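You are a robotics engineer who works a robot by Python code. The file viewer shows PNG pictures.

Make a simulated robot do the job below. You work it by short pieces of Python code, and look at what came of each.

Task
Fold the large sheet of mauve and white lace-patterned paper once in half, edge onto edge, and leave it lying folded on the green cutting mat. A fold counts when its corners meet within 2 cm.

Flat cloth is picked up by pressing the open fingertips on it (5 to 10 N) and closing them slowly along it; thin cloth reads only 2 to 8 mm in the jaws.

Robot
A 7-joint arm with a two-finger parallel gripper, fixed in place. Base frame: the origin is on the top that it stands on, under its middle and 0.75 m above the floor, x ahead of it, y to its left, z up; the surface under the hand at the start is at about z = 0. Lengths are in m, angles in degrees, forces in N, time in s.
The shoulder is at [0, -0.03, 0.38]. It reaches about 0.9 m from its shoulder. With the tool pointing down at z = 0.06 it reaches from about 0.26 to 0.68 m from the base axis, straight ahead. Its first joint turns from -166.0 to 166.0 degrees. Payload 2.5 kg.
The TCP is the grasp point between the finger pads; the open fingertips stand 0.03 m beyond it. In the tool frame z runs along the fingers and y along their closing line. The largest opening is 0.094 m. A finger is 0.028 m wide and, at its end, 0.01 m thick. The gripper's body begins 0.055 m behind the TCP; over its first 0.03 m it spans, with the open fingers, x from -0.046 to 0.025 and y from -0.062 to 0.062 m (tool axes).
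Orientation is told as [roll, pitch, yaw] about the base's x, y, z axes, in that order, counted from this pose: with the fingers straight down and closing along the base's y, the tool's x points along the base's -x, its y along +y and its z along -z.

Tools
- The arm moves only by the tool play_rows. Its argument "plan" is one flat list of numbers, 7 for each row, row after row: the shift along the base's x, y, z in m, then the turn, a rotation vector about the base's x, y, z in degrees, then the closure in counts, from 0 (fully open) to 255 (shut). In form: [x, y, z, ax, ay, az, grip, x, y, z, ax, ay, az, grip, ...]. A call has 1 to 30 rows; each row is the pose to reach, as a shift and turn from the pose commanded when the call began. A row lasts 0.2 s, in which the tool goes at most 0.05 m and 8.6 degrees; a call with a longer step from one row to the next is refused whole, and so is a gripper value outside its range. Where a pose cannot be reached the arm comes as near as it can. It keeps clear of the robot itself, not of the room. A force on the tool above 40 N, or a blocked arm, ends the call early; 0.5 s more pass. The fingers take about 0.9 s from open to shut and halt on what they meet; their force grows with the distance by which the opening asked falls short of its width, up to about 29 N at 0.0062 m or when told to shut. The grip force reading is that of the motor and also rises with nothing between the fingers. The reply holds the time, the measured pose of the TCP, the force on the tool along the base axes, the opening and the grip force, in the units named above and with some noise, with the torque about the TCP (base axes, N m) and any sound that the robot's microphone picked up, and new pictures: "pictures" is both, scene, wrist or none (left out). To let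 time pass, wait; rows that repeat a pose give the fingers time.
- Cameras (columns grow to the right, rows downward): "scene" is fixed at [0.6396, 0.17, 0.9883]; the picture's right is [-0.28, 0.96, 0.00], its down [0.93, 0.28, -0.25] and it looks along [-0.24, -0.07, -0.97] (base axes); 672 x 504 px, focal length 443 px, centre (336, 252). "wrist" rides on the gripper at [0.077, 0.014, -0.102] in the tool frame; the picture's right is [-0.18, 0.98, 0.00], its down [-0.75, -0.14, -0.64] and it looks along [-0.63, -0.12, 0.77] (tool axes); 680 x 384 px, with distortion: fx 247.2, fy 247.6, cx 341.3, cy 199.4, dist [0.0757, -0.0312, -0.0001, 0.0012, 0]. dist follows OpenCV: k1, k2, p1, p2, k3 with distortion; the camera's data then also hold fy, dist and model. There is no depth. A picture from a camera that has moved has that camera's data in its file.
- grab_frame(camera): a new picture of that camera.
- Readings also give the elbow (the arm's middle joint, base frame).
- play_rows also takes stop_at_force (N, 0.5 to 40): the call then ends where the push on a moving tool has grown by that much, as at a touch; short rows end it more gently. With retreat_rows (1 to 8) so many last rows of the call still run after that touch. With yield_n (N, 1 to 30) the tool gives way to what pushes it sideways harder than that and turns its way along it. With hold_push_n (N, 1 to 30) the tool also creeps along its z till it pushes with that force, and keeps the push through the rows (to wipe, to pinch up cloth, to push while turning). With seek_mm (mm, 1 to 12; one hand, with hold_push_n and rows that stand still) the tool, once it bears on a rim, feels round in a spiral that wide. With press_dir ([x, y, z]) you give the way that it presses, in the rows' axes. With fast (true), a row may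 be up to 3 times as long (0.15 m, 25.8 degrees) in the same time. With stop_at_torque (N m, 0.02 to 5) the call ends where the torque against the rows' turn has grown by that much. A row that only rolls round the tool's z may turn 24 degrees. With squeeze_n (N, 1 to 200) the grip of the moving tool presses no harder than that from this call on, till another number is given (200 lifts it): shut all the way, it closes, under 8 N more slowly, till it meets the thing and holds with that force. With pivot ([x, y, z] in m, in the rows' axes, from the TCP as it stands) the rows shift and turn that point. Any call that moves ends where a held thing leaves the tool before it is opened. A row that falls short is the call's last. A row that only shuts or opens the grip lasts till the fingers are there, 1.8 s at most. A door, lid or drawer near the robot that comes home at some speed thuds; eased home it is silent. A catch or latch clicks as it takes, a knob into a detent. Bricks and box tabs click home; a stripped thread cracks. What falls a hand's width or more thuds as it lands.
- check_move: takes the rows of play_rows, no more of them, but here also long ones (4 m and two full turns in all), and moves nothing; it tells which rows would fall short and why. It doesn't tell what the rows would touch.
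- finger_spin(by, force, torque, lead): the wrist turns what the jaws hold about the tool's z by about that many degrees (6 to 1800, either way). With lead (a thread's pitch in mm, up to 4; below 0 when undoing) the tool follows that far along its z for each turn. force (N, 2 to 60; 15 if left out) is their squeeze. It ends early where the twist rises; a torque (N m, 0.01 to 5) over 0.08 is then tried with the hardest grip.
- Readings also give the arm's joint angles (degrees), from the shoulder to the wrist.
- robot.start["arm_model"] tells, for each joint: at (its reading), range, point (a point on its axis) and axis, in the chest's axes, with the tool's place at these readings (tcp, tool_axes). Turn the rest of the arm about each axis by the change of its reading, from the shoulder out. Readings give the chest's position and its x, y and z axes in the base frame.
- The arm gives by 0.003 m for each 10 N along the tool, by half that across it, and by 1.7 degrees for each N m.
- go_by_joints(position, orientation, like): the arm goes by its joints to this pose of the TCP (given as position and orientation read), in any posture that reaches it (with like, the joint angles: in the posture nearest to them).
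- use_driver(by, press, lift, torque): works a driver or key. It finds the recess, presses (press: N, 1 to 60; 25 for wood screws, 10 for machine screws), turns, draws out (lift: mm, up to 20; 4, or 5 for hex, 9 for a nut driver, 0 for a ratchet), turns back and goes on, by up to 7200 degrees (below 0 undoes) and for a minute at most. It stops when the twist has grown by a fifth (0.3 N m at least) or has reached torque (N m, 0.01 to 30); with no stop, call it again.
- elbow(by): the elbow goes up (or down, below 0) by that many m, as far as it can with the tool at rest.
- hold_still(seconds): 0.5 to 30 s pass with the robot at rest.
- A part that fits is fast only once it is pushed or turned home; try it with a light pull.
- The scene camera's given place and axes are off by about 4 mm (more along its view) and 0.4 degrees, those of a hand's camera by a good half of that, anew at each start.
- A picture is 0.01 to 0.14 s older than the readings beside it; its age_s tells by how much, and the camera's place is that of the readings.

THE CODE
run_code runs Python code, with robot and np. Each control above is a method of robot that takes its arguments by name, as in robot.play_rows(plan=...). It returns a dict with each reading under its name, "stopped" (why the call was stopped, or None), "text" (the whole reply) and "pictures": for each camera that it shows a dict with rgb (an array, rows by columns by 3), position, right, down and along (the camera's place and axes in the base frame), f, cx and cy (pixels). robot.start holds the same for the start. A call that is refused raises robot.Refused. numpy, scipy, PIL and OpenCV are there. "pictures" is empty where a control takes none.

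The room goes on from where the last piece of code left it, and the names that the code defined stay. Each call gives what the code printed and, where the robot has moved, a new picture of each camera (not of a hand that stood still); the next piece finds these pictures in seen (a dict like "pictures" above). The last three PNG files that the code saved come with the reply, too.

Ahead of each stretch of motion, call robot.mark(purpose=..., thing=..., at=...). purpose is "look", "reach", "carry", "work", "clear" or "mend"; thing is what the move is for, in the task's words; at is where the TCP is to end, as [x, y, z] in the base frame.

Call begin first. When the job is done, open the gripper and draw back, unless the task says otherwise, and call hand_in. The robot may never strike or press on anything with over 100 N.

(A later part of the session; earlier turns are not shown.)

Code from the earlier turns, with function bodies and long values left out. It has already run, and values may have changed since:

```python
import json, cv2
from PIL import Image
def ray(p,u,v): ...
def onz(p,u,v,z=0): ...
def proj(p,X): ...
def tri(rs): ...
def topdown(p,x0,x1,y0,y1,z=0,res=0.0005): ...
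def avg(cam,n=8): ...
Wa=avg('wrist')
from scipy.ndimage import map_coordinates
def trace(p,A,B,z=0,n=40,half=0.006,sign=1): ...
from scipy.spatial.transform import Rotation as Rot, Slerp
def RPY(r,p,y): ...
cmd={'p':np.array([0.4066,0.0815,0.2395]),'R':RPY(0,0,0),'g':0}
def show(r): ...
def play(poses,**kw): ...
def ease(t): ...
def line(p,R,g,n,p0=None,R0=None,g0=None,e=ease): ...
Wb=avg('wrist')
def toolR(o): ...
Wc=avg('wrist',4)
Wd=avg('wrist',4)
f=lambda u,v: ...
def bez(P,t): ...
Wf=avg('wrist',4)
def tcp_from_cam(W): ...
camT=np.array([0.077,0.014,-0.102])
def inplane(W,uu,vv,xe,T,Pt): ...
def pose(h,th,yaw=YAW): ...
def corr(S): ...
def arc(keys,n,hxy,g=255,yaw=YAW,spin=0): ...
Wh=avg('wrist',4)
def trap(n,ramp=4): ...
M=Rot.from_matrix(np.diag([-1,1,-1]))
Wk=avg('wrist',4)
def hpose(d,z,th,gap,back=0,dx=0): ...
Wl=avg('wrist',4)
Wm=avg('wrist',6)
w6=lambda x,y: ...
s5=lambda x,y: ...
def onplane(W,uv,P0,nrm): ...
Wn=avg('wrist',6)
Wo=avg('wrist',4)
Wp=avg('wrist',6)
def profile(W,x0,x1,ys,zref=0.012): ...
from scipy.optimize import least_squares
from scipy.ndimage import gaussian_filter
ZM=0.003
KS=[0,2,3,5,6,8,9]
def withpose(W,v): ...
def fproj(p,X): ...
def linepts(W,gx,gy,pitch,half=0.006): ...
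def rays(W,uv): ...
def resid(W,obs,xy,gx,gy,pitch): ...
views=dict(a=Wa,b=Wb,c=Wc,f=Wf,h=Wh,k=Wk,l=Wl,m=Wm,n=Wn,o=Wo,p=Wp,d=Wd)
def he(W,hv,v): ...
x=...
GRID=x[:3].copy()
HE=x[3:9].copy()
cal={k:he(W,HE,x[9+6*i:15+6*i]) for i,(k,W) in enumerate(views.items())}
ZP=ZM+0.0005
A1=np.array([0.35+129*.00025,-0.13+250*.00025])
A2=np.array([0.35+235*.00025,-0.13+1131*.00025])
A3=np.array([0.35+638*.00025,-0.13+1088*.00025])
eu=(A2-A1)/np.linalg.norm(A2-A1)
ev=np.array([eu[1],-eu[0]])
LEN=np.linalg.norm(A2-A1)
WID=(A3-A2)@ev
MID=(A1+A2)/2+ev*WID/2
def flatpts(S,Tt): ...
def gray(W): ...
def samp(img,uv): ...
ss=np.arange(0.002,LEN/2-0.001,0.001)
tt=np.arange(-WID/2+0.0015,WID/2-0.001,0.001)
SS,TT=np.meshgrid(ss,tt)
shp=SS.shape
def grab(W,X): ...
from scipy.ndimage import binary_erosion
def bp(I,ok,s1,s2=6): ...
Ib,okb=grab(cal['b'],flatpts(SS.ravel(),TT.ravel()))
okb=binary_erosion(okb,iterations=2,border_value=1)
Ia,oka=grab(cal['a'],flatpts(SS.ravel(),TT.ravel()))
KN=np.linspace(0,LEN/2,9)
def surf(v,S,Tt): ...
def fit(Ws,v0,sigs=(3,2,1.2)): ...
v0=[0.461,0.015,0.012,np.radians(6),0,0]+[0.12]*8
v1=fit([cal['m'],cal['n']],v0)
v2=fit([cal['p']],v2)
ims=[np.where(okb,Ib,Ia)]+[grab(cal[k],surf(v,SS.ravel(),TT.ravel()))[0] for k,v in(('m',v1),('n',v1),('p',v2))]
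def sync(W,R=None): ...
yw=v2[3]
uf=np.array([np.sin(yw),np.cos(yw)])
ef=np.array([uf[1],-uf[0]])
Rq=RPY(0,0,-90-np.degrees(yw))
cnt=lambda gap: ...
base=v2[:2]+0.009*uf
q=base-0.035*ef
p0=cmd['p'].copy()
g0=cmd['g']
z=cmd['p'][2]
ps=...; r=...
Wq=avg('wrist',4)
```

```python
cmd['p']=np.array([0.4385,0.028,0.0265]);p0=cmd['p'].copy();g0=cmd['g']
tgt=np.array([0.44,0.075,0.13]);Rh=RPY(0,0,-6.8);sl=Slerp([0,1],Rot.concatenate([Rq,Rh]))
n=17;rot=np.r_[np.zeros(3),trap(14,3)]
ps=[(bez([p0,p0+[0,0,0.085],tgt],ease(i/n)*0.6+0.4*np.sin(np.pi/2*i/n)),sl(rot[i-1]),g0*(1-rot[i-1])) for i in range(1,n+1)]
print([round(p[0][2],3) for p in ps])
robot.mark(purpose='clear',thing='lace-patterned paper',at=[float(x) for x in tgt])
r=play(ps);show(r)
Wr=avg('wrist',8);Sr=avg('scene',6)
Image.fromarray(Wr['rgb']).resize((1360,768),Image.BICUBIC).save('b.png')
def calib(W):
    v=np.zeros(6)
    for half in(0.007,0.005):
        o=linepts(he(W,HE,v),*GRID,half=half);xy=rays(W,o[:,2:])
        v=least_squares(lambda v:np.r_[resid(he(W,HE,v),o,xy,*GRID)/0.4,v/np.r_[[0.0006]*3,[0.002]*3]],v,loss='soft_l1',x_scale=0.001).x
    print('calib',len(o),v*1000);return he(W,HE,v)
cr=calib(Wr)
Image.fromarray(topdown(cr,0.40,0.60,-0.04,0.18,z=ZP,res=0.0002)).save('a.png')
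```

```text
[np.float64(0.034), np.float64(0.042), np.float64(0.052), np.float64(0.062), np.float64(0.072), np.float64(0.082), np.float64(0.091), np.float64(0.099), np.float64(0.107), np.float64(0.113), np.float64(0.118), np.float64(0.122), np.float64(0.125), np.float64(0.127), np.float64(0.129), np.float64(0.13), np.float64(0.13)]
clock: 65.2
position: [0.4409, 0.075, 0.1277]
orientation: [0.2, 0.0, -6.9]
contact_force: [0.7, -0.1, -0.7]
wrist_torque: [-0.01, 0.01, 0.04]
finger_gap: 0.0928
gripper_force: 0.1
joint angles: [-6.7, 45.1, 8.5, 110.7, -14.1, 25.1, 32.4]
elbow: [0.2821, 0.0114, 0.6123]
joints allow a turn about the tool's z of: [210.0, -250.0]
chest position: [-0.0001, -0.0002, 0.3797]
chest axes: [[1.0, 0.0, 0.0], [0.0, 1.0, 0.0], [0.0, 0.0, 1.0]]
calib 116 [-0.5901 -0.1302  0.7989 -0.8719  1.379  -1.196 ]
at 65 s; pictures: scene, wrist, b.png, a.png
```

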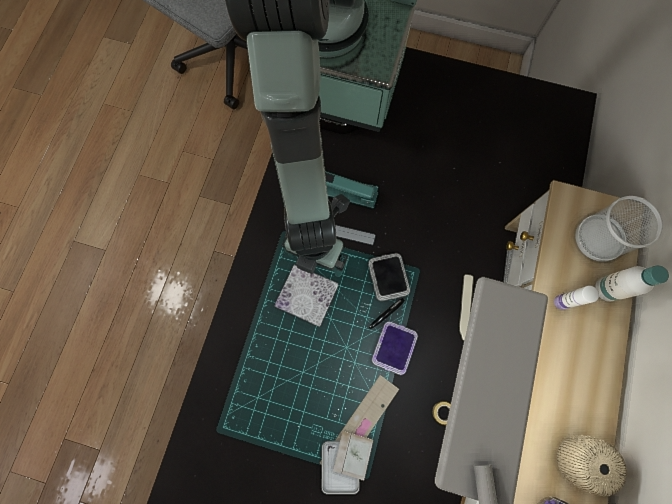

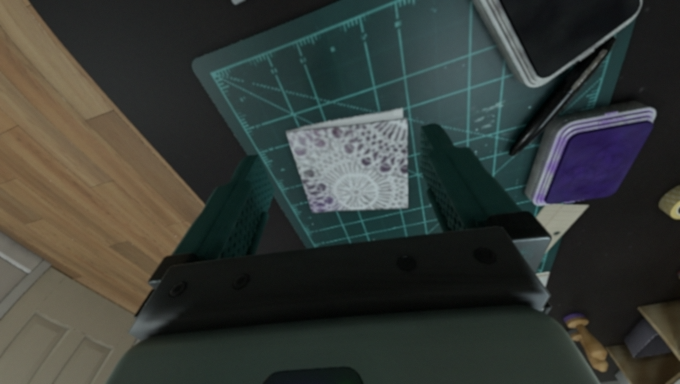

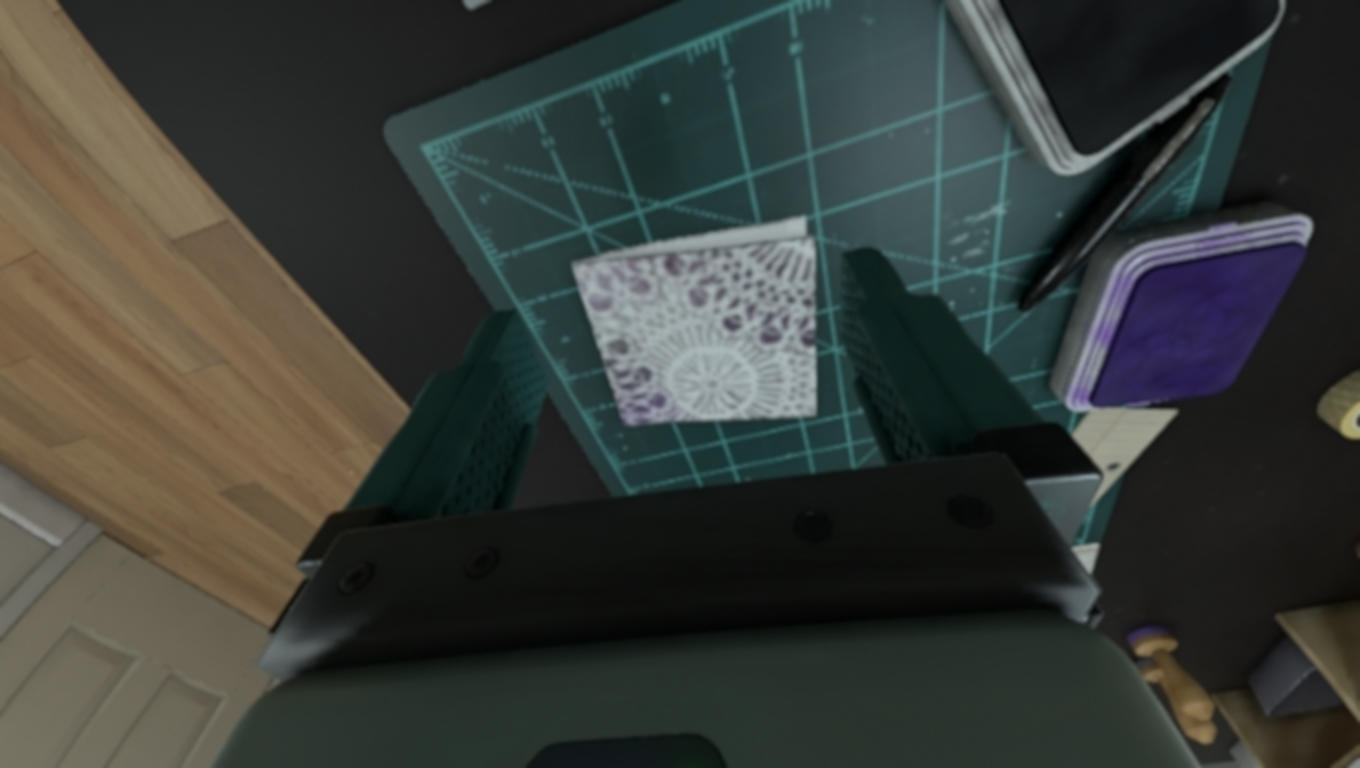

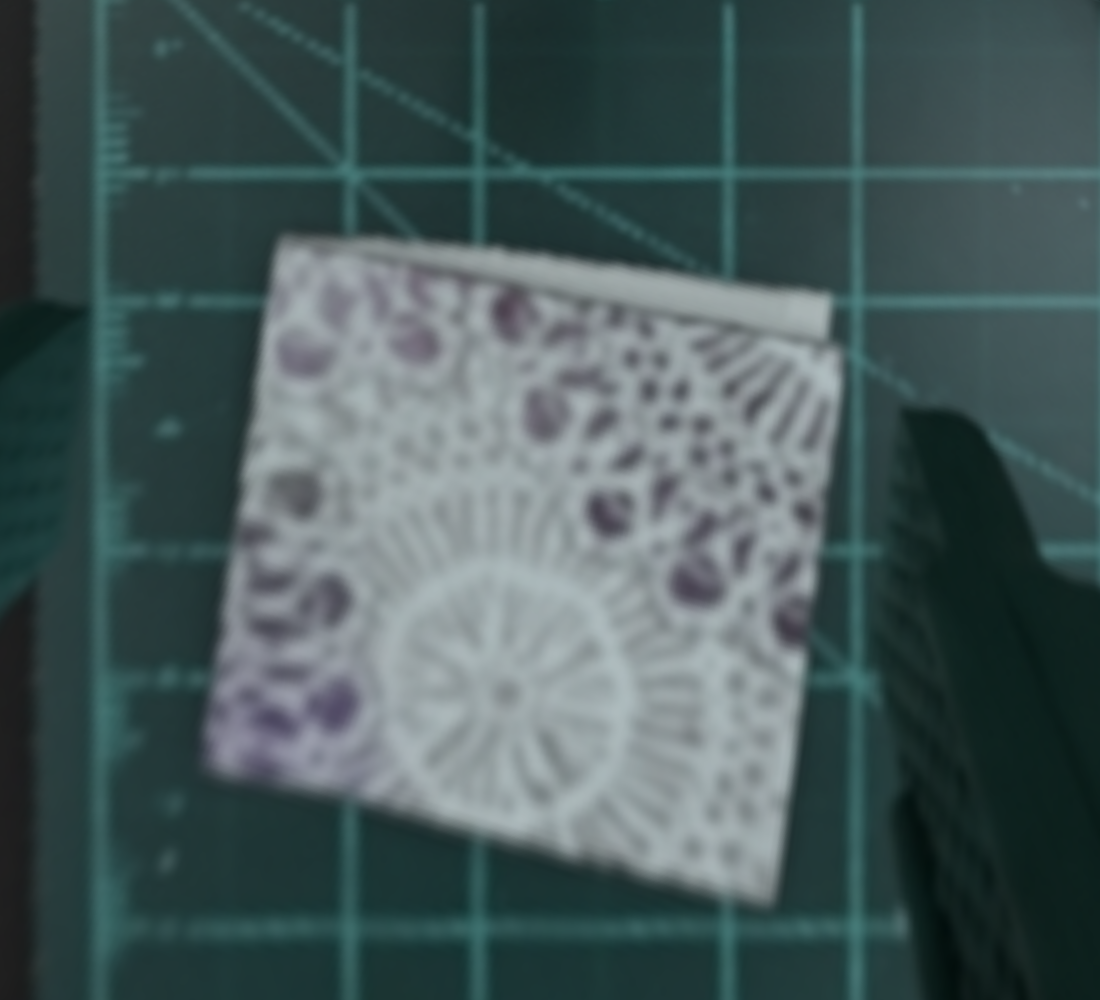

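```python
v0=[0.495,0.012,0.012,np.radians(7.5),0,0]+[0.1]*8
v3=fit([cr],v0)
topc=surf(v3,np.array([LEN/2]*2),np.array([WID/2,-WID/2]));print(topc)
Bc=np.array([0.40+294*.0002,-0.04+833*.0002,ZP]);print(Bc,np.linalg.norm(topc[0]-Bc))
# direct: top near corner's ray against the vertical plane of the bottom edge
uv=fproj(cr,[[0.40+345*.0002,-0.04+845*.0002,ZP]])[0];yw=v3[3]
print(onplane(cr,uv,Bc,np.array([np.cos(yw),-np.sin(yw),0])))
E=surf(v3,KN,KN*0+WID/2);nrm=np.array([np.cos(yw),-np.sin(yw),0]);U3=np.array([np.sin(yw),np.cos(yw),0])
print('top edge',[(round((e-E[0])@U3*1000),round((e[2]-ZM)*1000,1)) for e in E], 'offplane',(Bc-E[-1])@nrm)
for px in[(282,235),(350,238),(420,240),(490,248),(560,257),(630,266),(700,276),(770,286),(833,294)]:
    X=onplane(cr,fproj(cr,[[0.40+px[1]*.0002,-0.04+px[0]*.0002,ZP]])[0],Bc,nrm);print((round((X-E[0])@U3*1000),round((X[2]-ZM)*1000,1)),end=' ')
Image.fromarray(Wr['rgb'][95:225,275:425]).resize((1200,1040),Image.BICUBIC).save('a.png')
```

```text
rms 0.33 xy [0.4936 0.0121] yaw 8.9 twist [0.5 0.3] slopes [0.2 0.7 8.5 6.7 4.8 4.5 4.5 3.9] h above mat mm [12.7 12.7 12.9 14.9 16.6 17.7 18.8 19.9 20.9]
[[0.4607 0.1291 0.0241]
 [0.5608 0.1134 0.0236]]
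[0.4588 0.1266 0.0035] 0.020834084051349063
[0.4587 0.126  0.0261]
top edge [(0, np.float64(13.1)), (14, np.float64(13.1)), (28, np.float64(13.2)), (41, np.float64(15.3)), (55, np.float64(16.9)), (69, np.float64(18.0)), (83, np.float64(19.1)), (97, np.float64(20.2)), (111, np.float64(21.1))] offplane -0.0014734116787190957
(1, np.float64(13.8)) (13, np.float64(10.2)) (25, np.float64(5.9)) (39, np.float64(4.5)) (53, np.float64(3.5)) (67, np.float64(2.5)) (81, np.float64(2.0)) (95, np.float64(1.5)) (108, np.float64(0.5))
at 65 s; pictures: a.png
```

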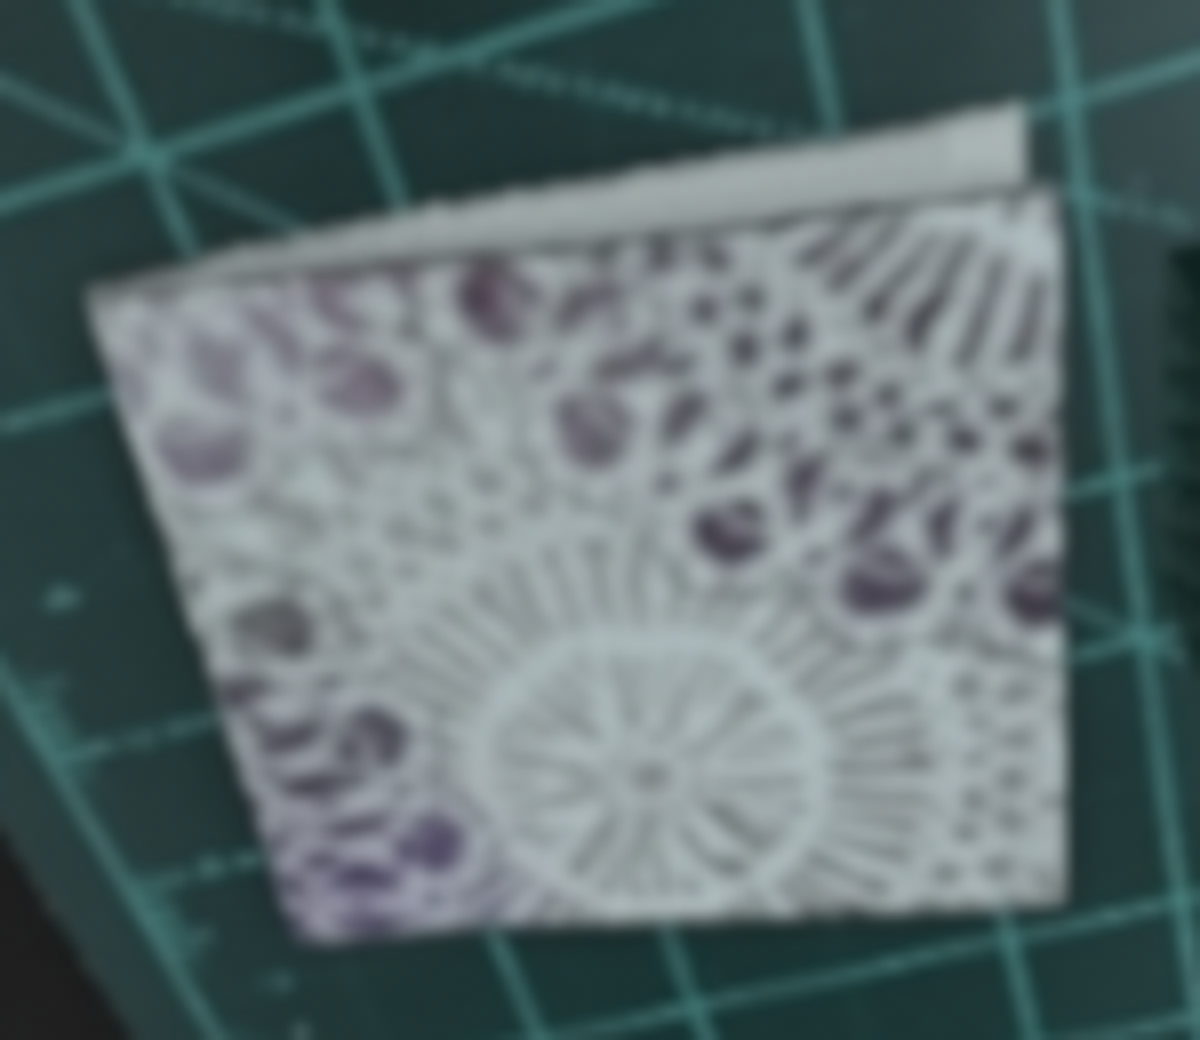

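```python
from scipy.optimize import minimize
def sim(l,a,b,kink=17,ky=0.027,Ds=np.arange(0.25,10.1,0.25)):
    ia=int(np.ceil(a/l));ib=int(b//l);n=ib-ia;sn=np.arange(ia,ib+1)*l
    w=np.clip(1-abs(sn-27.7)/max(l,7),0,None);rest=np.radians(kink)*w/w.sum();r0=rest.copy();e=ky*l
    ang=np.random.RandomState(0).randn(n)*0.01;out={}
    def hub(d): return np.where(abs(d)<e,d*d/2,e*abs(d)-e*e/2+0.01*(abs(d)-e)**2).sum()
    for D in Ds:
        cons=[{'type':'eq','fun':lambda t:[np.sin(t).sum(),(1-np.cos(t)).sum()-D/l]},{'type':'ineq','fun':lambda t:np.cumsum(np.sin(t))[:-1]}]
        best=None
        for k in range(3):
            res=minimize(lambda t:hub(np.diff(np.r_[0,t,0])-rest),ang+np.random.randn(n)*0.02,constraints=cons,method='SLSQP',options=dict(maxiter=300,ftol=1e-10))
            if res.success and(best is None or res.fun<best.fun):best=res
        if best is None: continue
        ang=best.x;h=np.diff(np.r_[0,ang,0]);rest=rest+(h-rest)-np.clip(h-rest,-e,e)
        if D in(1,2,3,4,6,8,10): print(f'  D={D} rise={np.cumsum(np.sin(ang)).max()*l:.1f} gain={-((rest-r0)*(111-sn)).sum():.0f}',np.degrees(rest).round().astype(int))
for l in(13.86,9.24):
    for a,b in((6,60),(6,75),(6,90)):
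        print(l,a,b);sim(l,a,b)
```

```text
13.86 6 60
  D=1.0 rise=3.7 gain=11 [ 0 17 -9  0]
  D=2.0 rise=5.2 gain=27 [  0  17 -22   0]
  D=3.0 rise=6.6 gain=32 [  0  17 -32   7]
  D=4.0 rise=7.8 gain=36 [  0  17 -40  13]
  D=6.0 rise=9.5 gain=43 [  0  17 -53  22]
  D=8.0 rise=10.9 gain=49 [  0  17 -65  30]
  D=10.0 rise=11.9 gain=54 [  0  17 -75  38]
13.86 6 75
  D=1.0 rise=4.0 gain=-0 [ 0 17  0  0  0]
  D=2.0 rise=6.5 gain=16 [  0  17 -13   0   0]
  D=3.0 rise=8.3 gain=27 [  0  17 -22   0   0]
  D=4.0 rise=9.7 gain=36 [  0  17 -30   0   0]
  D=6.0 rise=12.0 gain=47 [  0  17 -41   0   4]
  D=8.0 rise=13.8 gain=55 [  0  17 -50   0   8]
  D=10.0 rise=15.4 gain=60 [  1  17 -58   0  12]
13.86 6 90
  D=1.0 rise=4.8 gain=-0 [ 0 17  0  0  0  0]
  D=2.0 rise=7.1 gain=0 [ 0 17  0  0  0  0]
  D=3.0 rise=9.0 gain=5 [ 0 17  0 -5  0  0]
  D=4.0 rise=10.6 gain=13 [  0  17   0 -13   0   1]
  D=6.0 rise=13.1 gain=21 [  0  17   0 -25   0   7]
  D=8.0 rise=15.2 gain=27 [  0  17   0 -34   0  12]
  D=10.0 rise=16.9 gain=33 [  0  17   0 -42   0  16]
9.24 6 60
  D=1.0 rise=3.6 gain=22 [  0   0  17 -17   0   0]
  D=2.0 rise=6.0 gain=34 [  0   0  17 -30   0   5]
  D=3.0 rise=7.5 gain=40 [  0   0  17 -38   0  10]
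  D=4.0 rise=8.7 gain=45 [  0   0  17 -45   0  14]
  D=6.0 rise=10.7 gain=54 [  0   0  17 -58   0  21]
  D=8.0 rise=12.2 gain=59 [  1   0  17 -68   0  27]
  D=10.0 rise=13.6 gain=58 [  5   0  17 -76   0  33]
9.24 6 75
  D=1.0 rise=4.4 gain=0 [ 0  0 17  0  0  0  0  0]
  D=2.0 rise=6.9 gain=14 [  0   0  17   0 -12   0   0   0]
  D=3.0 rise=8.8 gain=22 [  0   0  17   0 -21   0   0   2]
  D=4.0 rise=10.3 gain=27 [  0   0  17   0 -27   0   0   6]
  D=6.0 rise=12.7 gain=36 [  0   0  17   0 -38   0   0  11]
  D=8.0 rise=14.7 gain=43 [  0   0  17   0 -47   0   0  16]
  D=10.0 rise=16.3 gain=49 [  0   0  17   0 -55   0   0  20]
9.24 6 90
  D=1.0 rise=4.7 gain=0 [ 0  0 17  0  0  0  0  0  0]
  D=2.0 rise=7.0 gain=1 [ 0  0 17  0 -1  0  0  0  0]
  D=3.0 rise=9.4 gain=15 [  0   0  17   0 -13   0   0   0   0]
  D=4.0 rise=11.0 gain=24 [  0   0  17   0 -21   0   0   0   0]
  D=6.0 rise=13.7 gain=35 [  0   0  17   0 -32   0   0   0   3]
  D=8.0 rise=15.8 gain=43 [  0   0  17   0 -41   0   0   0   7]
  D=10.0 rise=17.6 gain=50 [  0   0  17   0 -48   0   0   0  10]
at 65 s; pictures: none, as the robot has not moved
```

```python
cmd['p']=(np.array(r['position'])+cr['position']-(cmd['R']*M).apply(camT+(np.stack([Wr['right'],Wr['down'],Wr['along']],1)@HE[:3])@(cmd['R']*M).as_matrix()))/2
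print(cmd['p'])
yw=v3[3];uf=np.array([np.sin(yw),np.cos(yw)]);Rb=RPY(0,0,-np.degrees(yw))
q=v3[:2]+0.043*uf
robot.mark(purpose='mend',thing='lace-patterned paper: the upper half stands up',at=[float(q[0]),float(q[1]),0.034])
p0=cmd['p'].copy();sl=Slerp([0,1],Rot.concatenate([cmd['R'],Rb]));n=8
ps=[(bez([p0,[*q,0.10],[*q,0.058]],ease(i/n)),sl(ease(i/n)),65*min(1,i/6)) for i in range(1,n+1)]
r=play(ps);print(r['position'],q)
ps=[([*q,z],Rb,65) for z in(0.052,0.046,0.041,0.037,0.035,0.033,0.031,0.029)]
r=play(ps,stop_at_force=4);show(r)
Ws=avg('wrist',6);cs=calib(Ws)
Image.fromarray(Ws['rgb']).resize((1360,768),Image.BICUBIC).save('b.png')
Image.fromarray(topdown(cs,0.42,0.60,-0.04,0.18,z=ZP+0.001,res=0.0002)).save('a.png')
```

```text
[0.4407 0.0748 0.1281]
[0.4992, 0.0559, 0.0572] [0.5002 0.0546]
clock: 69.3
position: [0.5016, 0.0545, 0.0347]
orientation: [0.3, -0.1, -8.8]
contact_force: [0.0, 0.9, 0.6]
wrist_torque: [-0.03, 0.01, -0.02]
finger_gap: 0.0699
gripper_force: 0.0
joint angles: [-3.9, 62.2, 7.6, 93.9, -15.7, 24.8, 30.8]
elbow: [0.341, -0.0031, 0.5162]
joints allow a turn about the tool's z of: [200.0, -240.0]
chest position: [-0.0001, -0.0002, 0.3797]
chest axes: [[1.0, 0.0, 0.0], [0.0, 1.0, 0.0], [0.0, 0.0, 1.0]]
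stopped in row 8: the force on the tool changed by as much as was asked; the commanded pose now lies on the row's line, as far along as the tool got
calib 76 [-0.5095 -0.1612 -0.2641 -0.3821  2.3523 -1.7304]
at 69 s; pictures: scene, wrist, b.png, a.png
```

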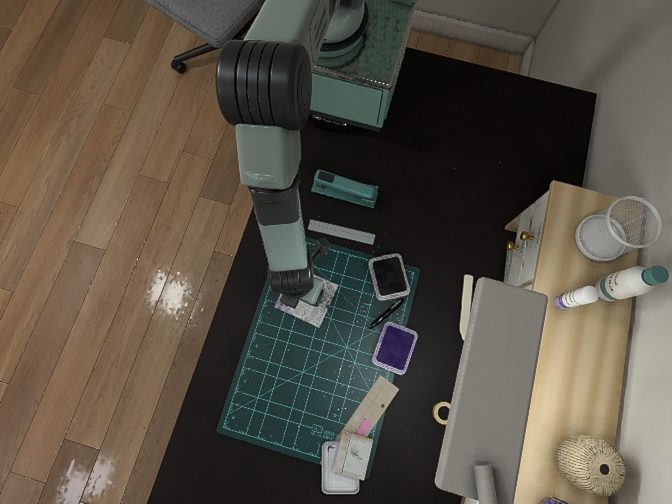

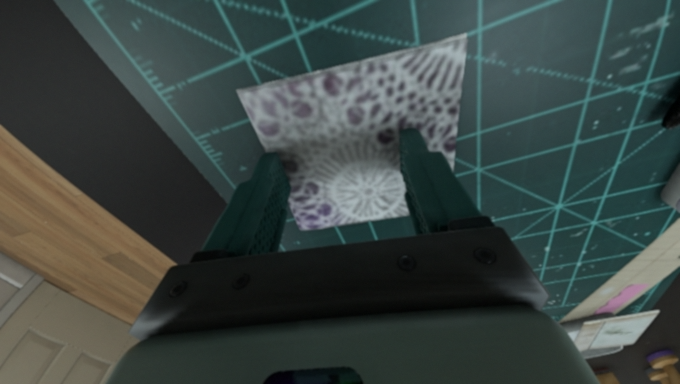

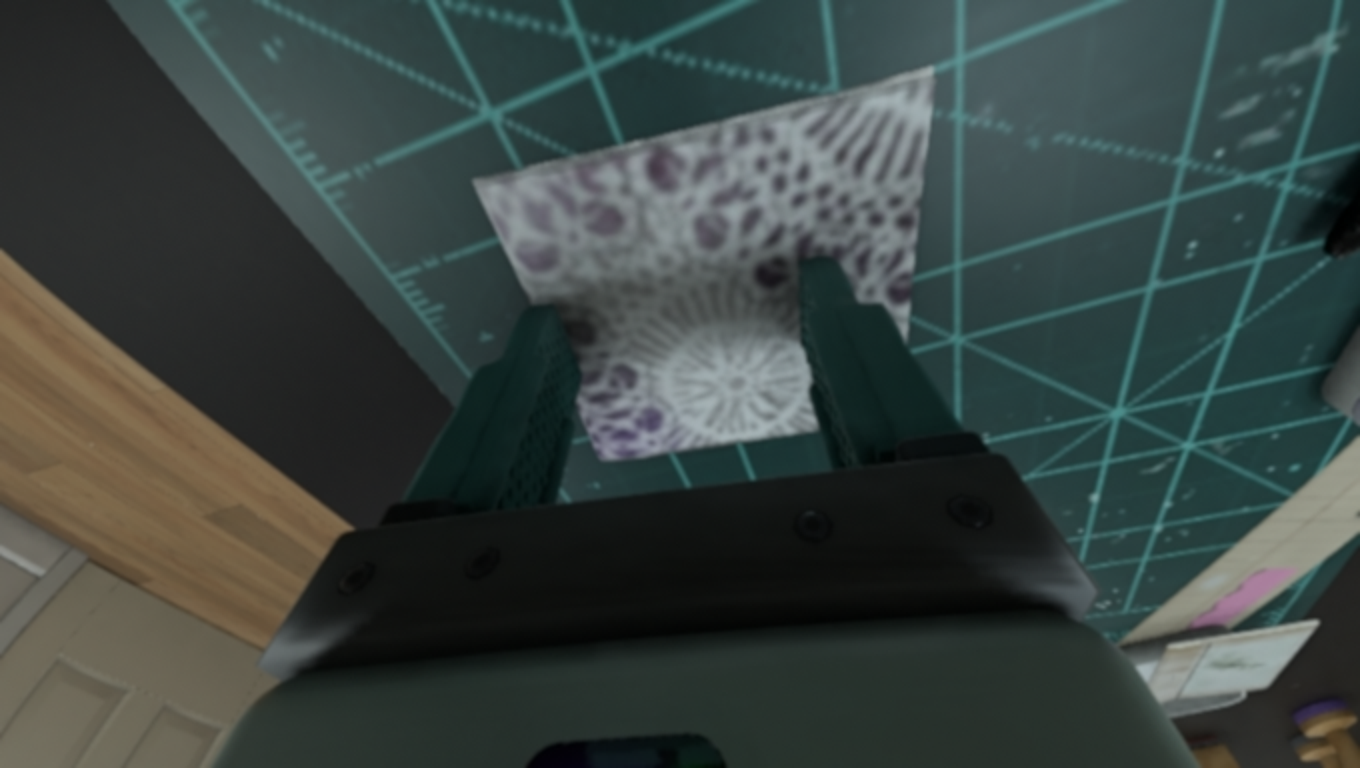

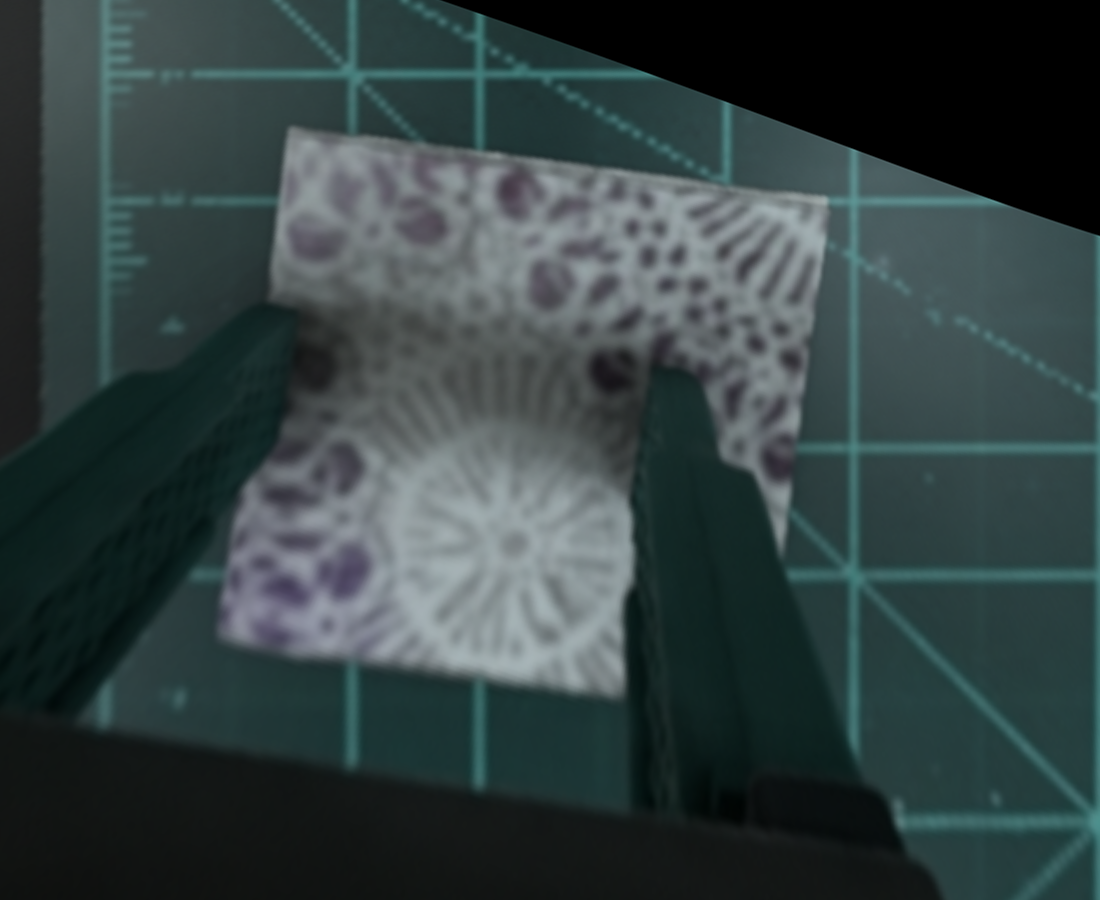

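```python
cmd['p']=np.array([*q,0.0347]);p=cmd['p'].copy();U3=np.r_[uf,0]
robot.mark(purpose='mend',thing='lace-patterned paper: bow the upper half to take out its kink',at=[float(x) for x in p-0.0023*U3])
ps=[(p,Rb,65)]*5+[(p-0.0023*U3,Rb,76)]*4
r=play(ps,hold_push_n=6);show(r)
Wt=avg('wrist',6);ct=calib(Wt)
Image.fromarray(Wt['rgb']).resize((1360,768),Image.BICUBIC).save('b.png')
Image.fromarray(topdown(ct,0.42,0.60,-0.04,0.18,z=ZP+0.001,res=0.0002)).save('a.png')
vs=fit([cs],[0.496,0.0115,0.005,np.radians(7.8),0,0]+[0.0]*8)
vt=fit([ct],vs)
```

```text
clock: 71.8
position: [0.5003, 0.0525, 0.0339]
orientation: [0.1, -0.3, -9.0]
contact_force: [0.4, 1.0, 5.0]
mean force: [-0.26, 0.3, 5.22]
wrist_torque: [0.02, 0.01, 0.01]
finger_gap: 0.0686
gripper_force: 0.2
joint angles: [-4.1, 62.1, 7.3, 94.2, -15.8, 24.4, 30.9]
elbow: [0.3385, -0.0005, 0.5208]
joints allow a turn about the tool's z of: [200.0, -240.0]
chest position: [-0.0001, -0.0002, 0.3797]
chest axes: [[1.0, 0.0, 0.0001], [0.0, 1.0, 0.0], [-0.0001, 0.0, 1.0]]
calib 77 [-1.133  -0.43   -0.0392 -0.0216  3.6593 -0.9748]
rms 0.66 xy [0.4954 0.0107] yaw 8.7 twist [-1.1  2.2] slopes [-1.3  0.   2.1  0.5 -0.8 -2.6 -2.2  0.9] h above mat mm [2.6 2.3 2.3 2.8 3.  2.8 2.1 1.6 1.8]
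rms 0.63 xy [0.4952 0.0108] yaw 8.7 twist [-1.2  2.1] slopes [-0.7 -0.2  1.6  0.1 -0.9 -2.4 -1.3  1.1] h above mat mm [2.5 2.3 2.3 2.6 2.7 2.4 1.9 1.6 1.8]
at 72 s; pictures: scene, wrist, b.png, a.png
```

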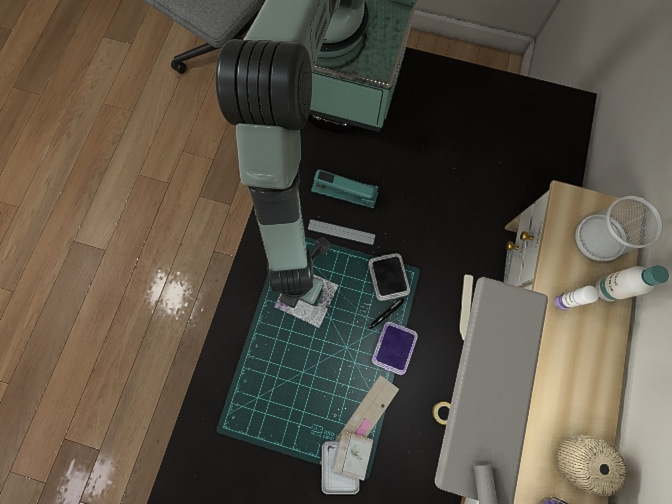

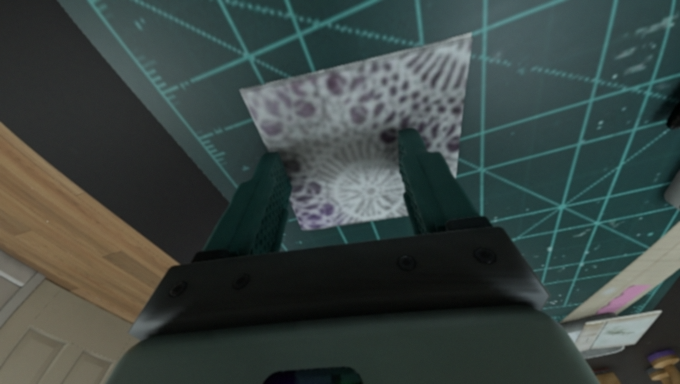

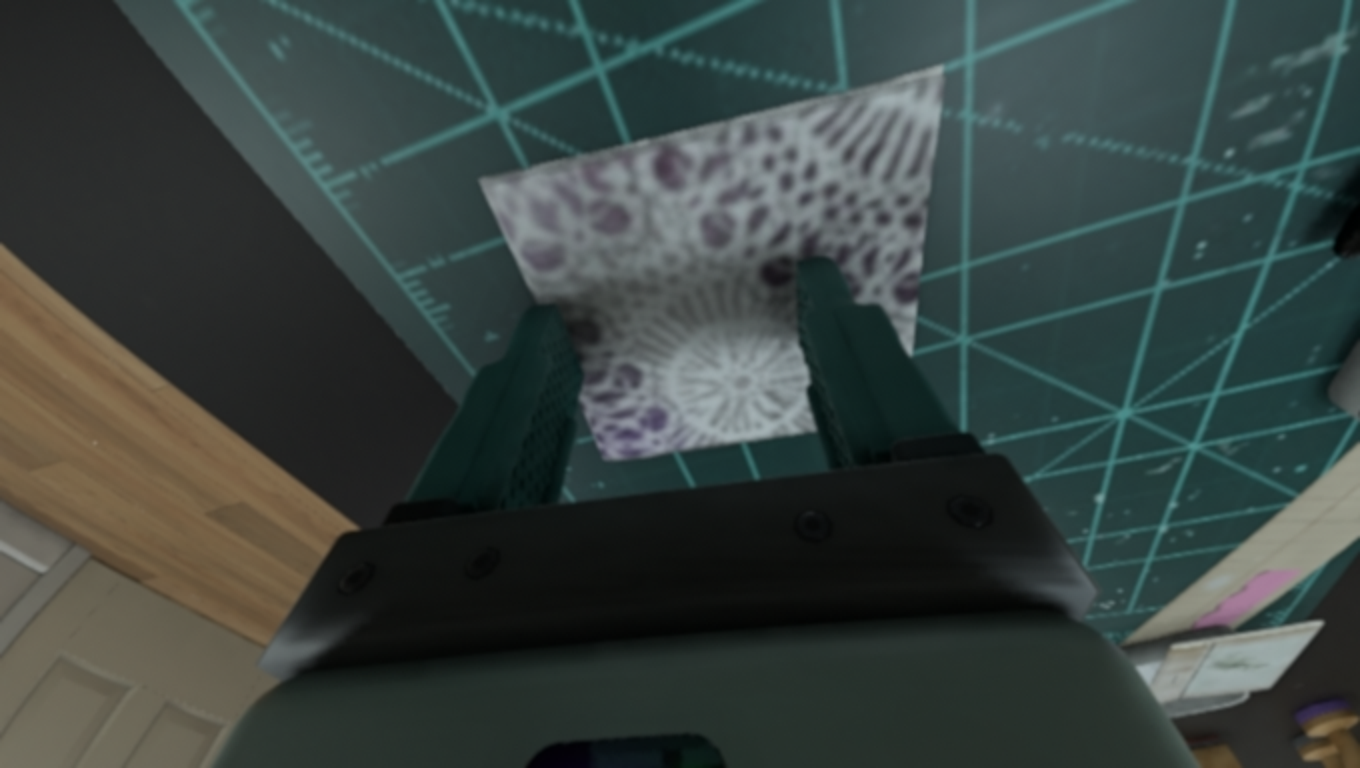

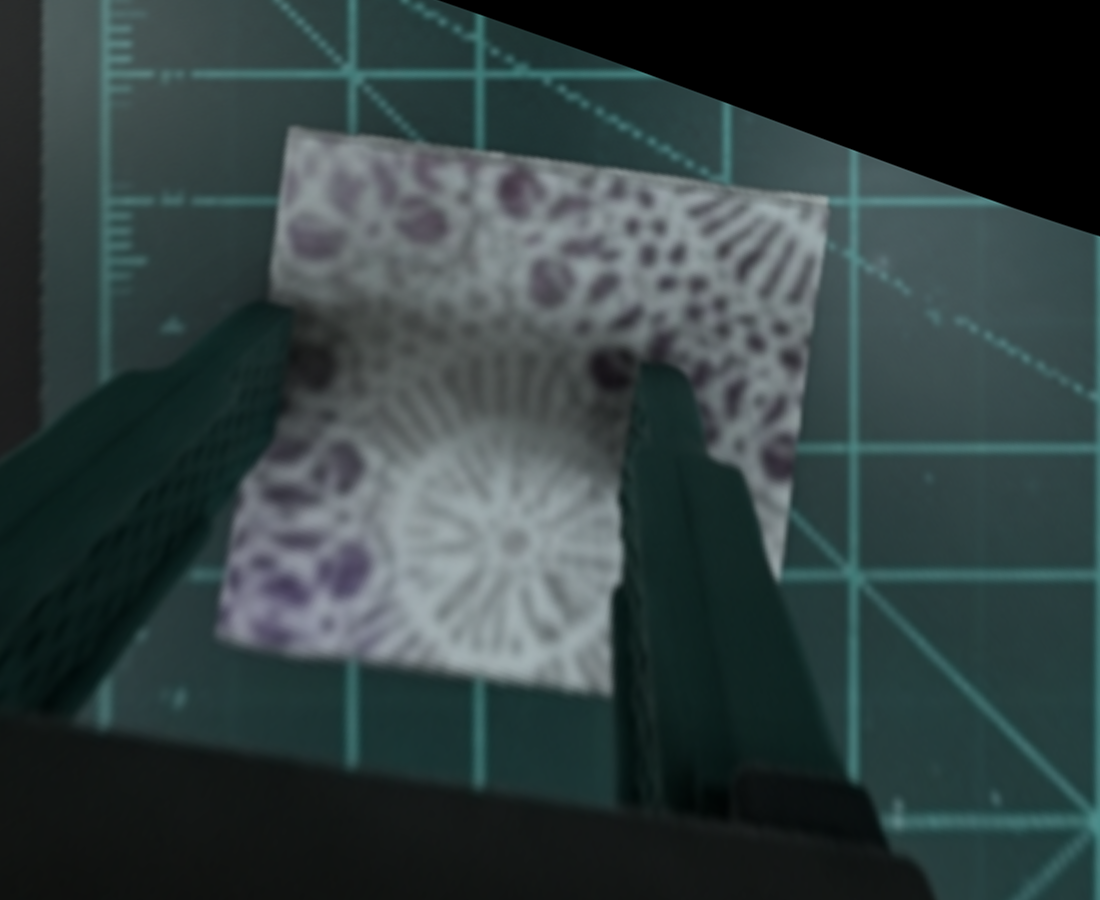

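```python
p=cmd['p'].copy()
ps=[(p,Rb,76)]*2+[(p-0.0013*U3,Rb,88)]*4
r=play(ps,hold_push_n=7);show(r)
Wt=avg('wrist',6);ct=calib(Wt)
Image.fromarray(Wt['rgb']).resize((1360,768),Image.BICUBIC).save('b.png')
Image.fromarray(topdown(ct,0.42,0.60,-0.04,0.18,z=ZP+0.001,res=0.0002)).save('a.png')
vt=fit([ct],vt)
```

```text
clock: 74.0
position: [0.5011, 0.0503, 0.0348]
orientation: [0.0, -0.1, -8.9]
contact_force: [-0.6, -0.8, 7.5]
mean force: [-0.5, -0.17, 7.27]
wrist_torque: [0.0, 0.03, -0.01]
finger_gap: 0.061
gripper_force: 2.9
joint angles: [-3.9, 62.1, 7.4, 94.1, -15.8, 24.7, 30.6]
elbow: [0.3405, -0.0012, 0.5164]
joints allow a turn about the tool's z of: [200.0, -240.0]
chest position: [-0.0001, -0.0002, 0.3797]
chest axes: [[1.0, 0.0, 0.0001], [0.0, 1.0, 0.0], [-0.0001, 0.0, 1.0]]
calib 75 [-0.7127 -1.5751 -0.0477  0.9689  1.8207  0.0612]
rms 0.61 xy [0.4957 0.0109] yaw 8.7 twist [-0.5  1.8] slopes [-1.   0.2  3.8 -2.  -3.4 -3.3 -0.6  2.3] h above mat mm [2.7 2.5 2.6 3.5 3.  2.1 1.3 1.2 1.7]
at 74 s; pictures: scene, wrist, b.png, a.png
```

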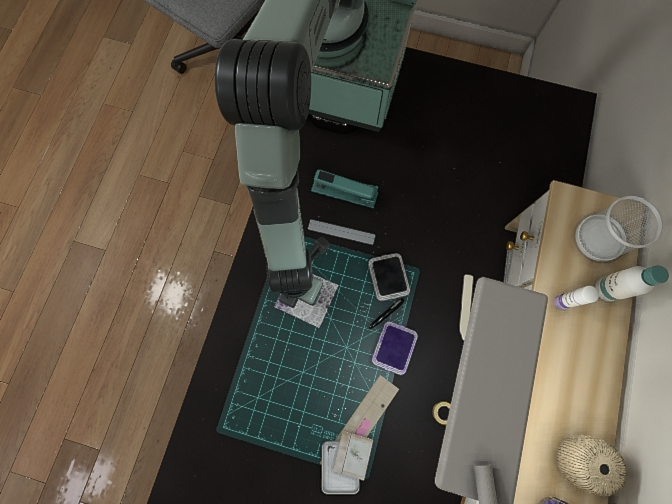

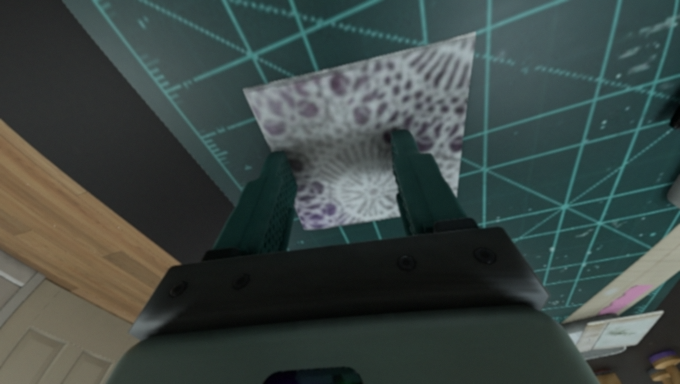

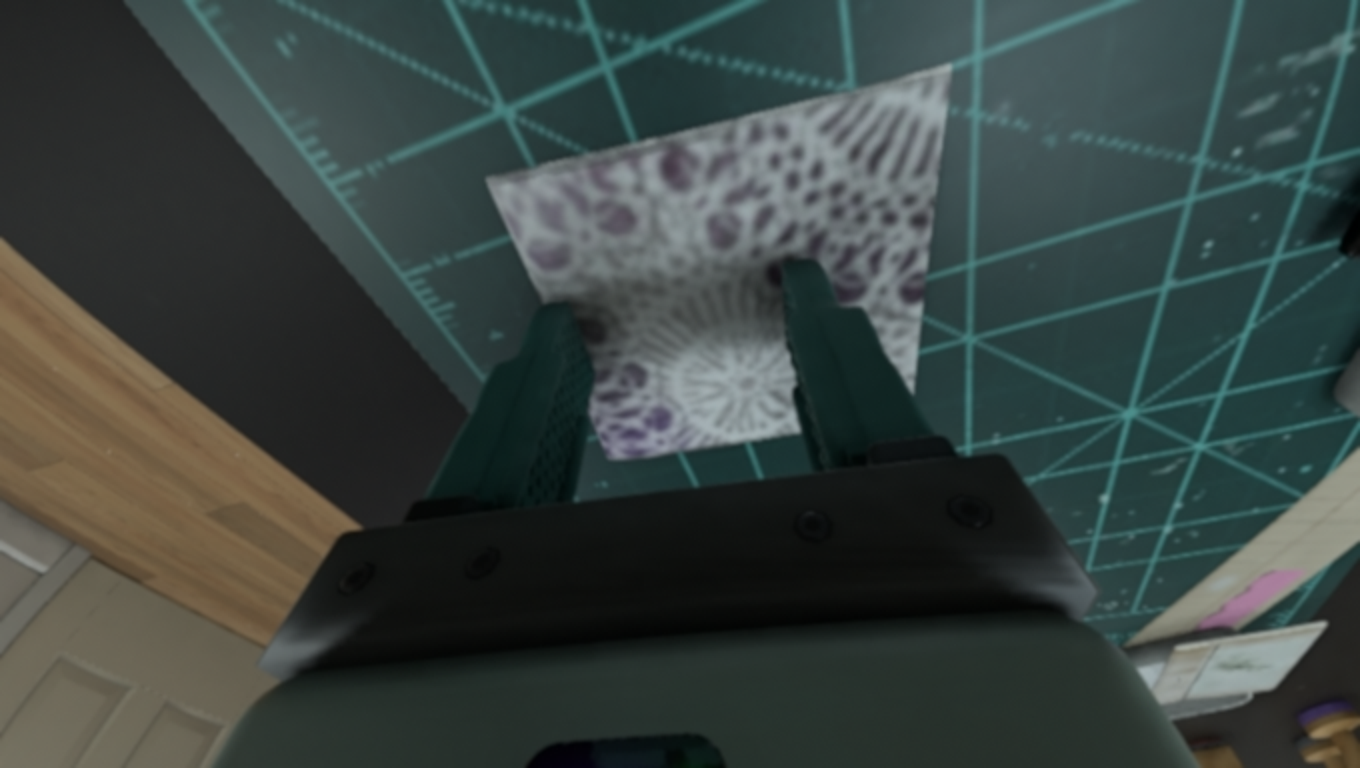

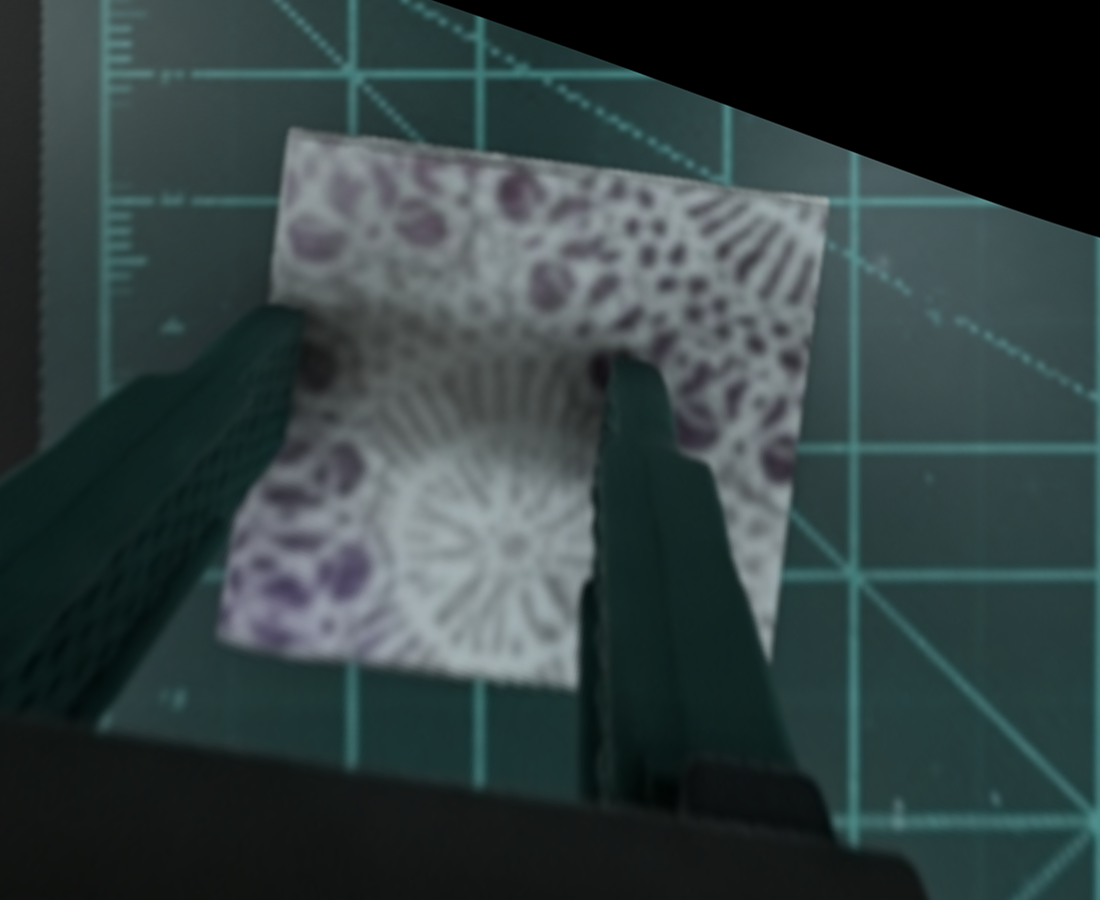

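```python
p=cmd['p'].copy()
ps=[(p,Rb,88)]*4+[(p-0.0014*U3,Rb,98)]*4
r=play(ps,hold_push_n=17);show(r)
Wt=avg('wrist',6);ct=calib(Wt)
Image.fromarray(Wt['rgb']).resize((1360,768),Image.BICUBIC).save('b.png')
Image.fromarray(topdown(ct,0.42,0.60,-0.04,0.18,z=ZP+0.001,res=0.0002)).save('a.png')
vt=fit([ct],vt)
```

```text
clock: 76.2
position: [0.5016, 0.0508, 0.0348]
orientation: [0.0, -0.2, -8.9]
contact_force: [-0.5, 1.1, 16.7]
mean force: [-1.3, 1.32, 16.85]
wrist_torque: [-0.07, 0.12, -0.03]
finger_gap: 0.0579
gripper_force: 3.6
joint angles: [-3.9, 62.1, 7.3, 94.0, -15.7, 24.7, 30.6]
elbow: [0.3405, -0.0012, 0.5164]
joints allow a turn about the tool's z of: [200.0, -240.0]
chest position: [-0.0002, -0.0002, 0.3797]
chest axes: [[1.0, 0.0, 0.0003], [0.0, 1.0, 0.0], [-0.0003, 0.0, 1.0]]
calib 74 [-0.718  -1.4487 -0.0613  0.8296  1.9369 -0.145 ]
rms 0.77 xy [0.4967 0.0101] yaw 8.8 twist [ 0.1 -1.1] slopes [ -1.4   7.5  24.2 -17.5 -14.9   0.3   2.   -6.6] h above mat mm [ 1.3  0.9  2.7  8.4  4.2  0.7  0.7  1.2 -0.4]
at 76 s; pictures: scene, wrist, b.png, a.png
```

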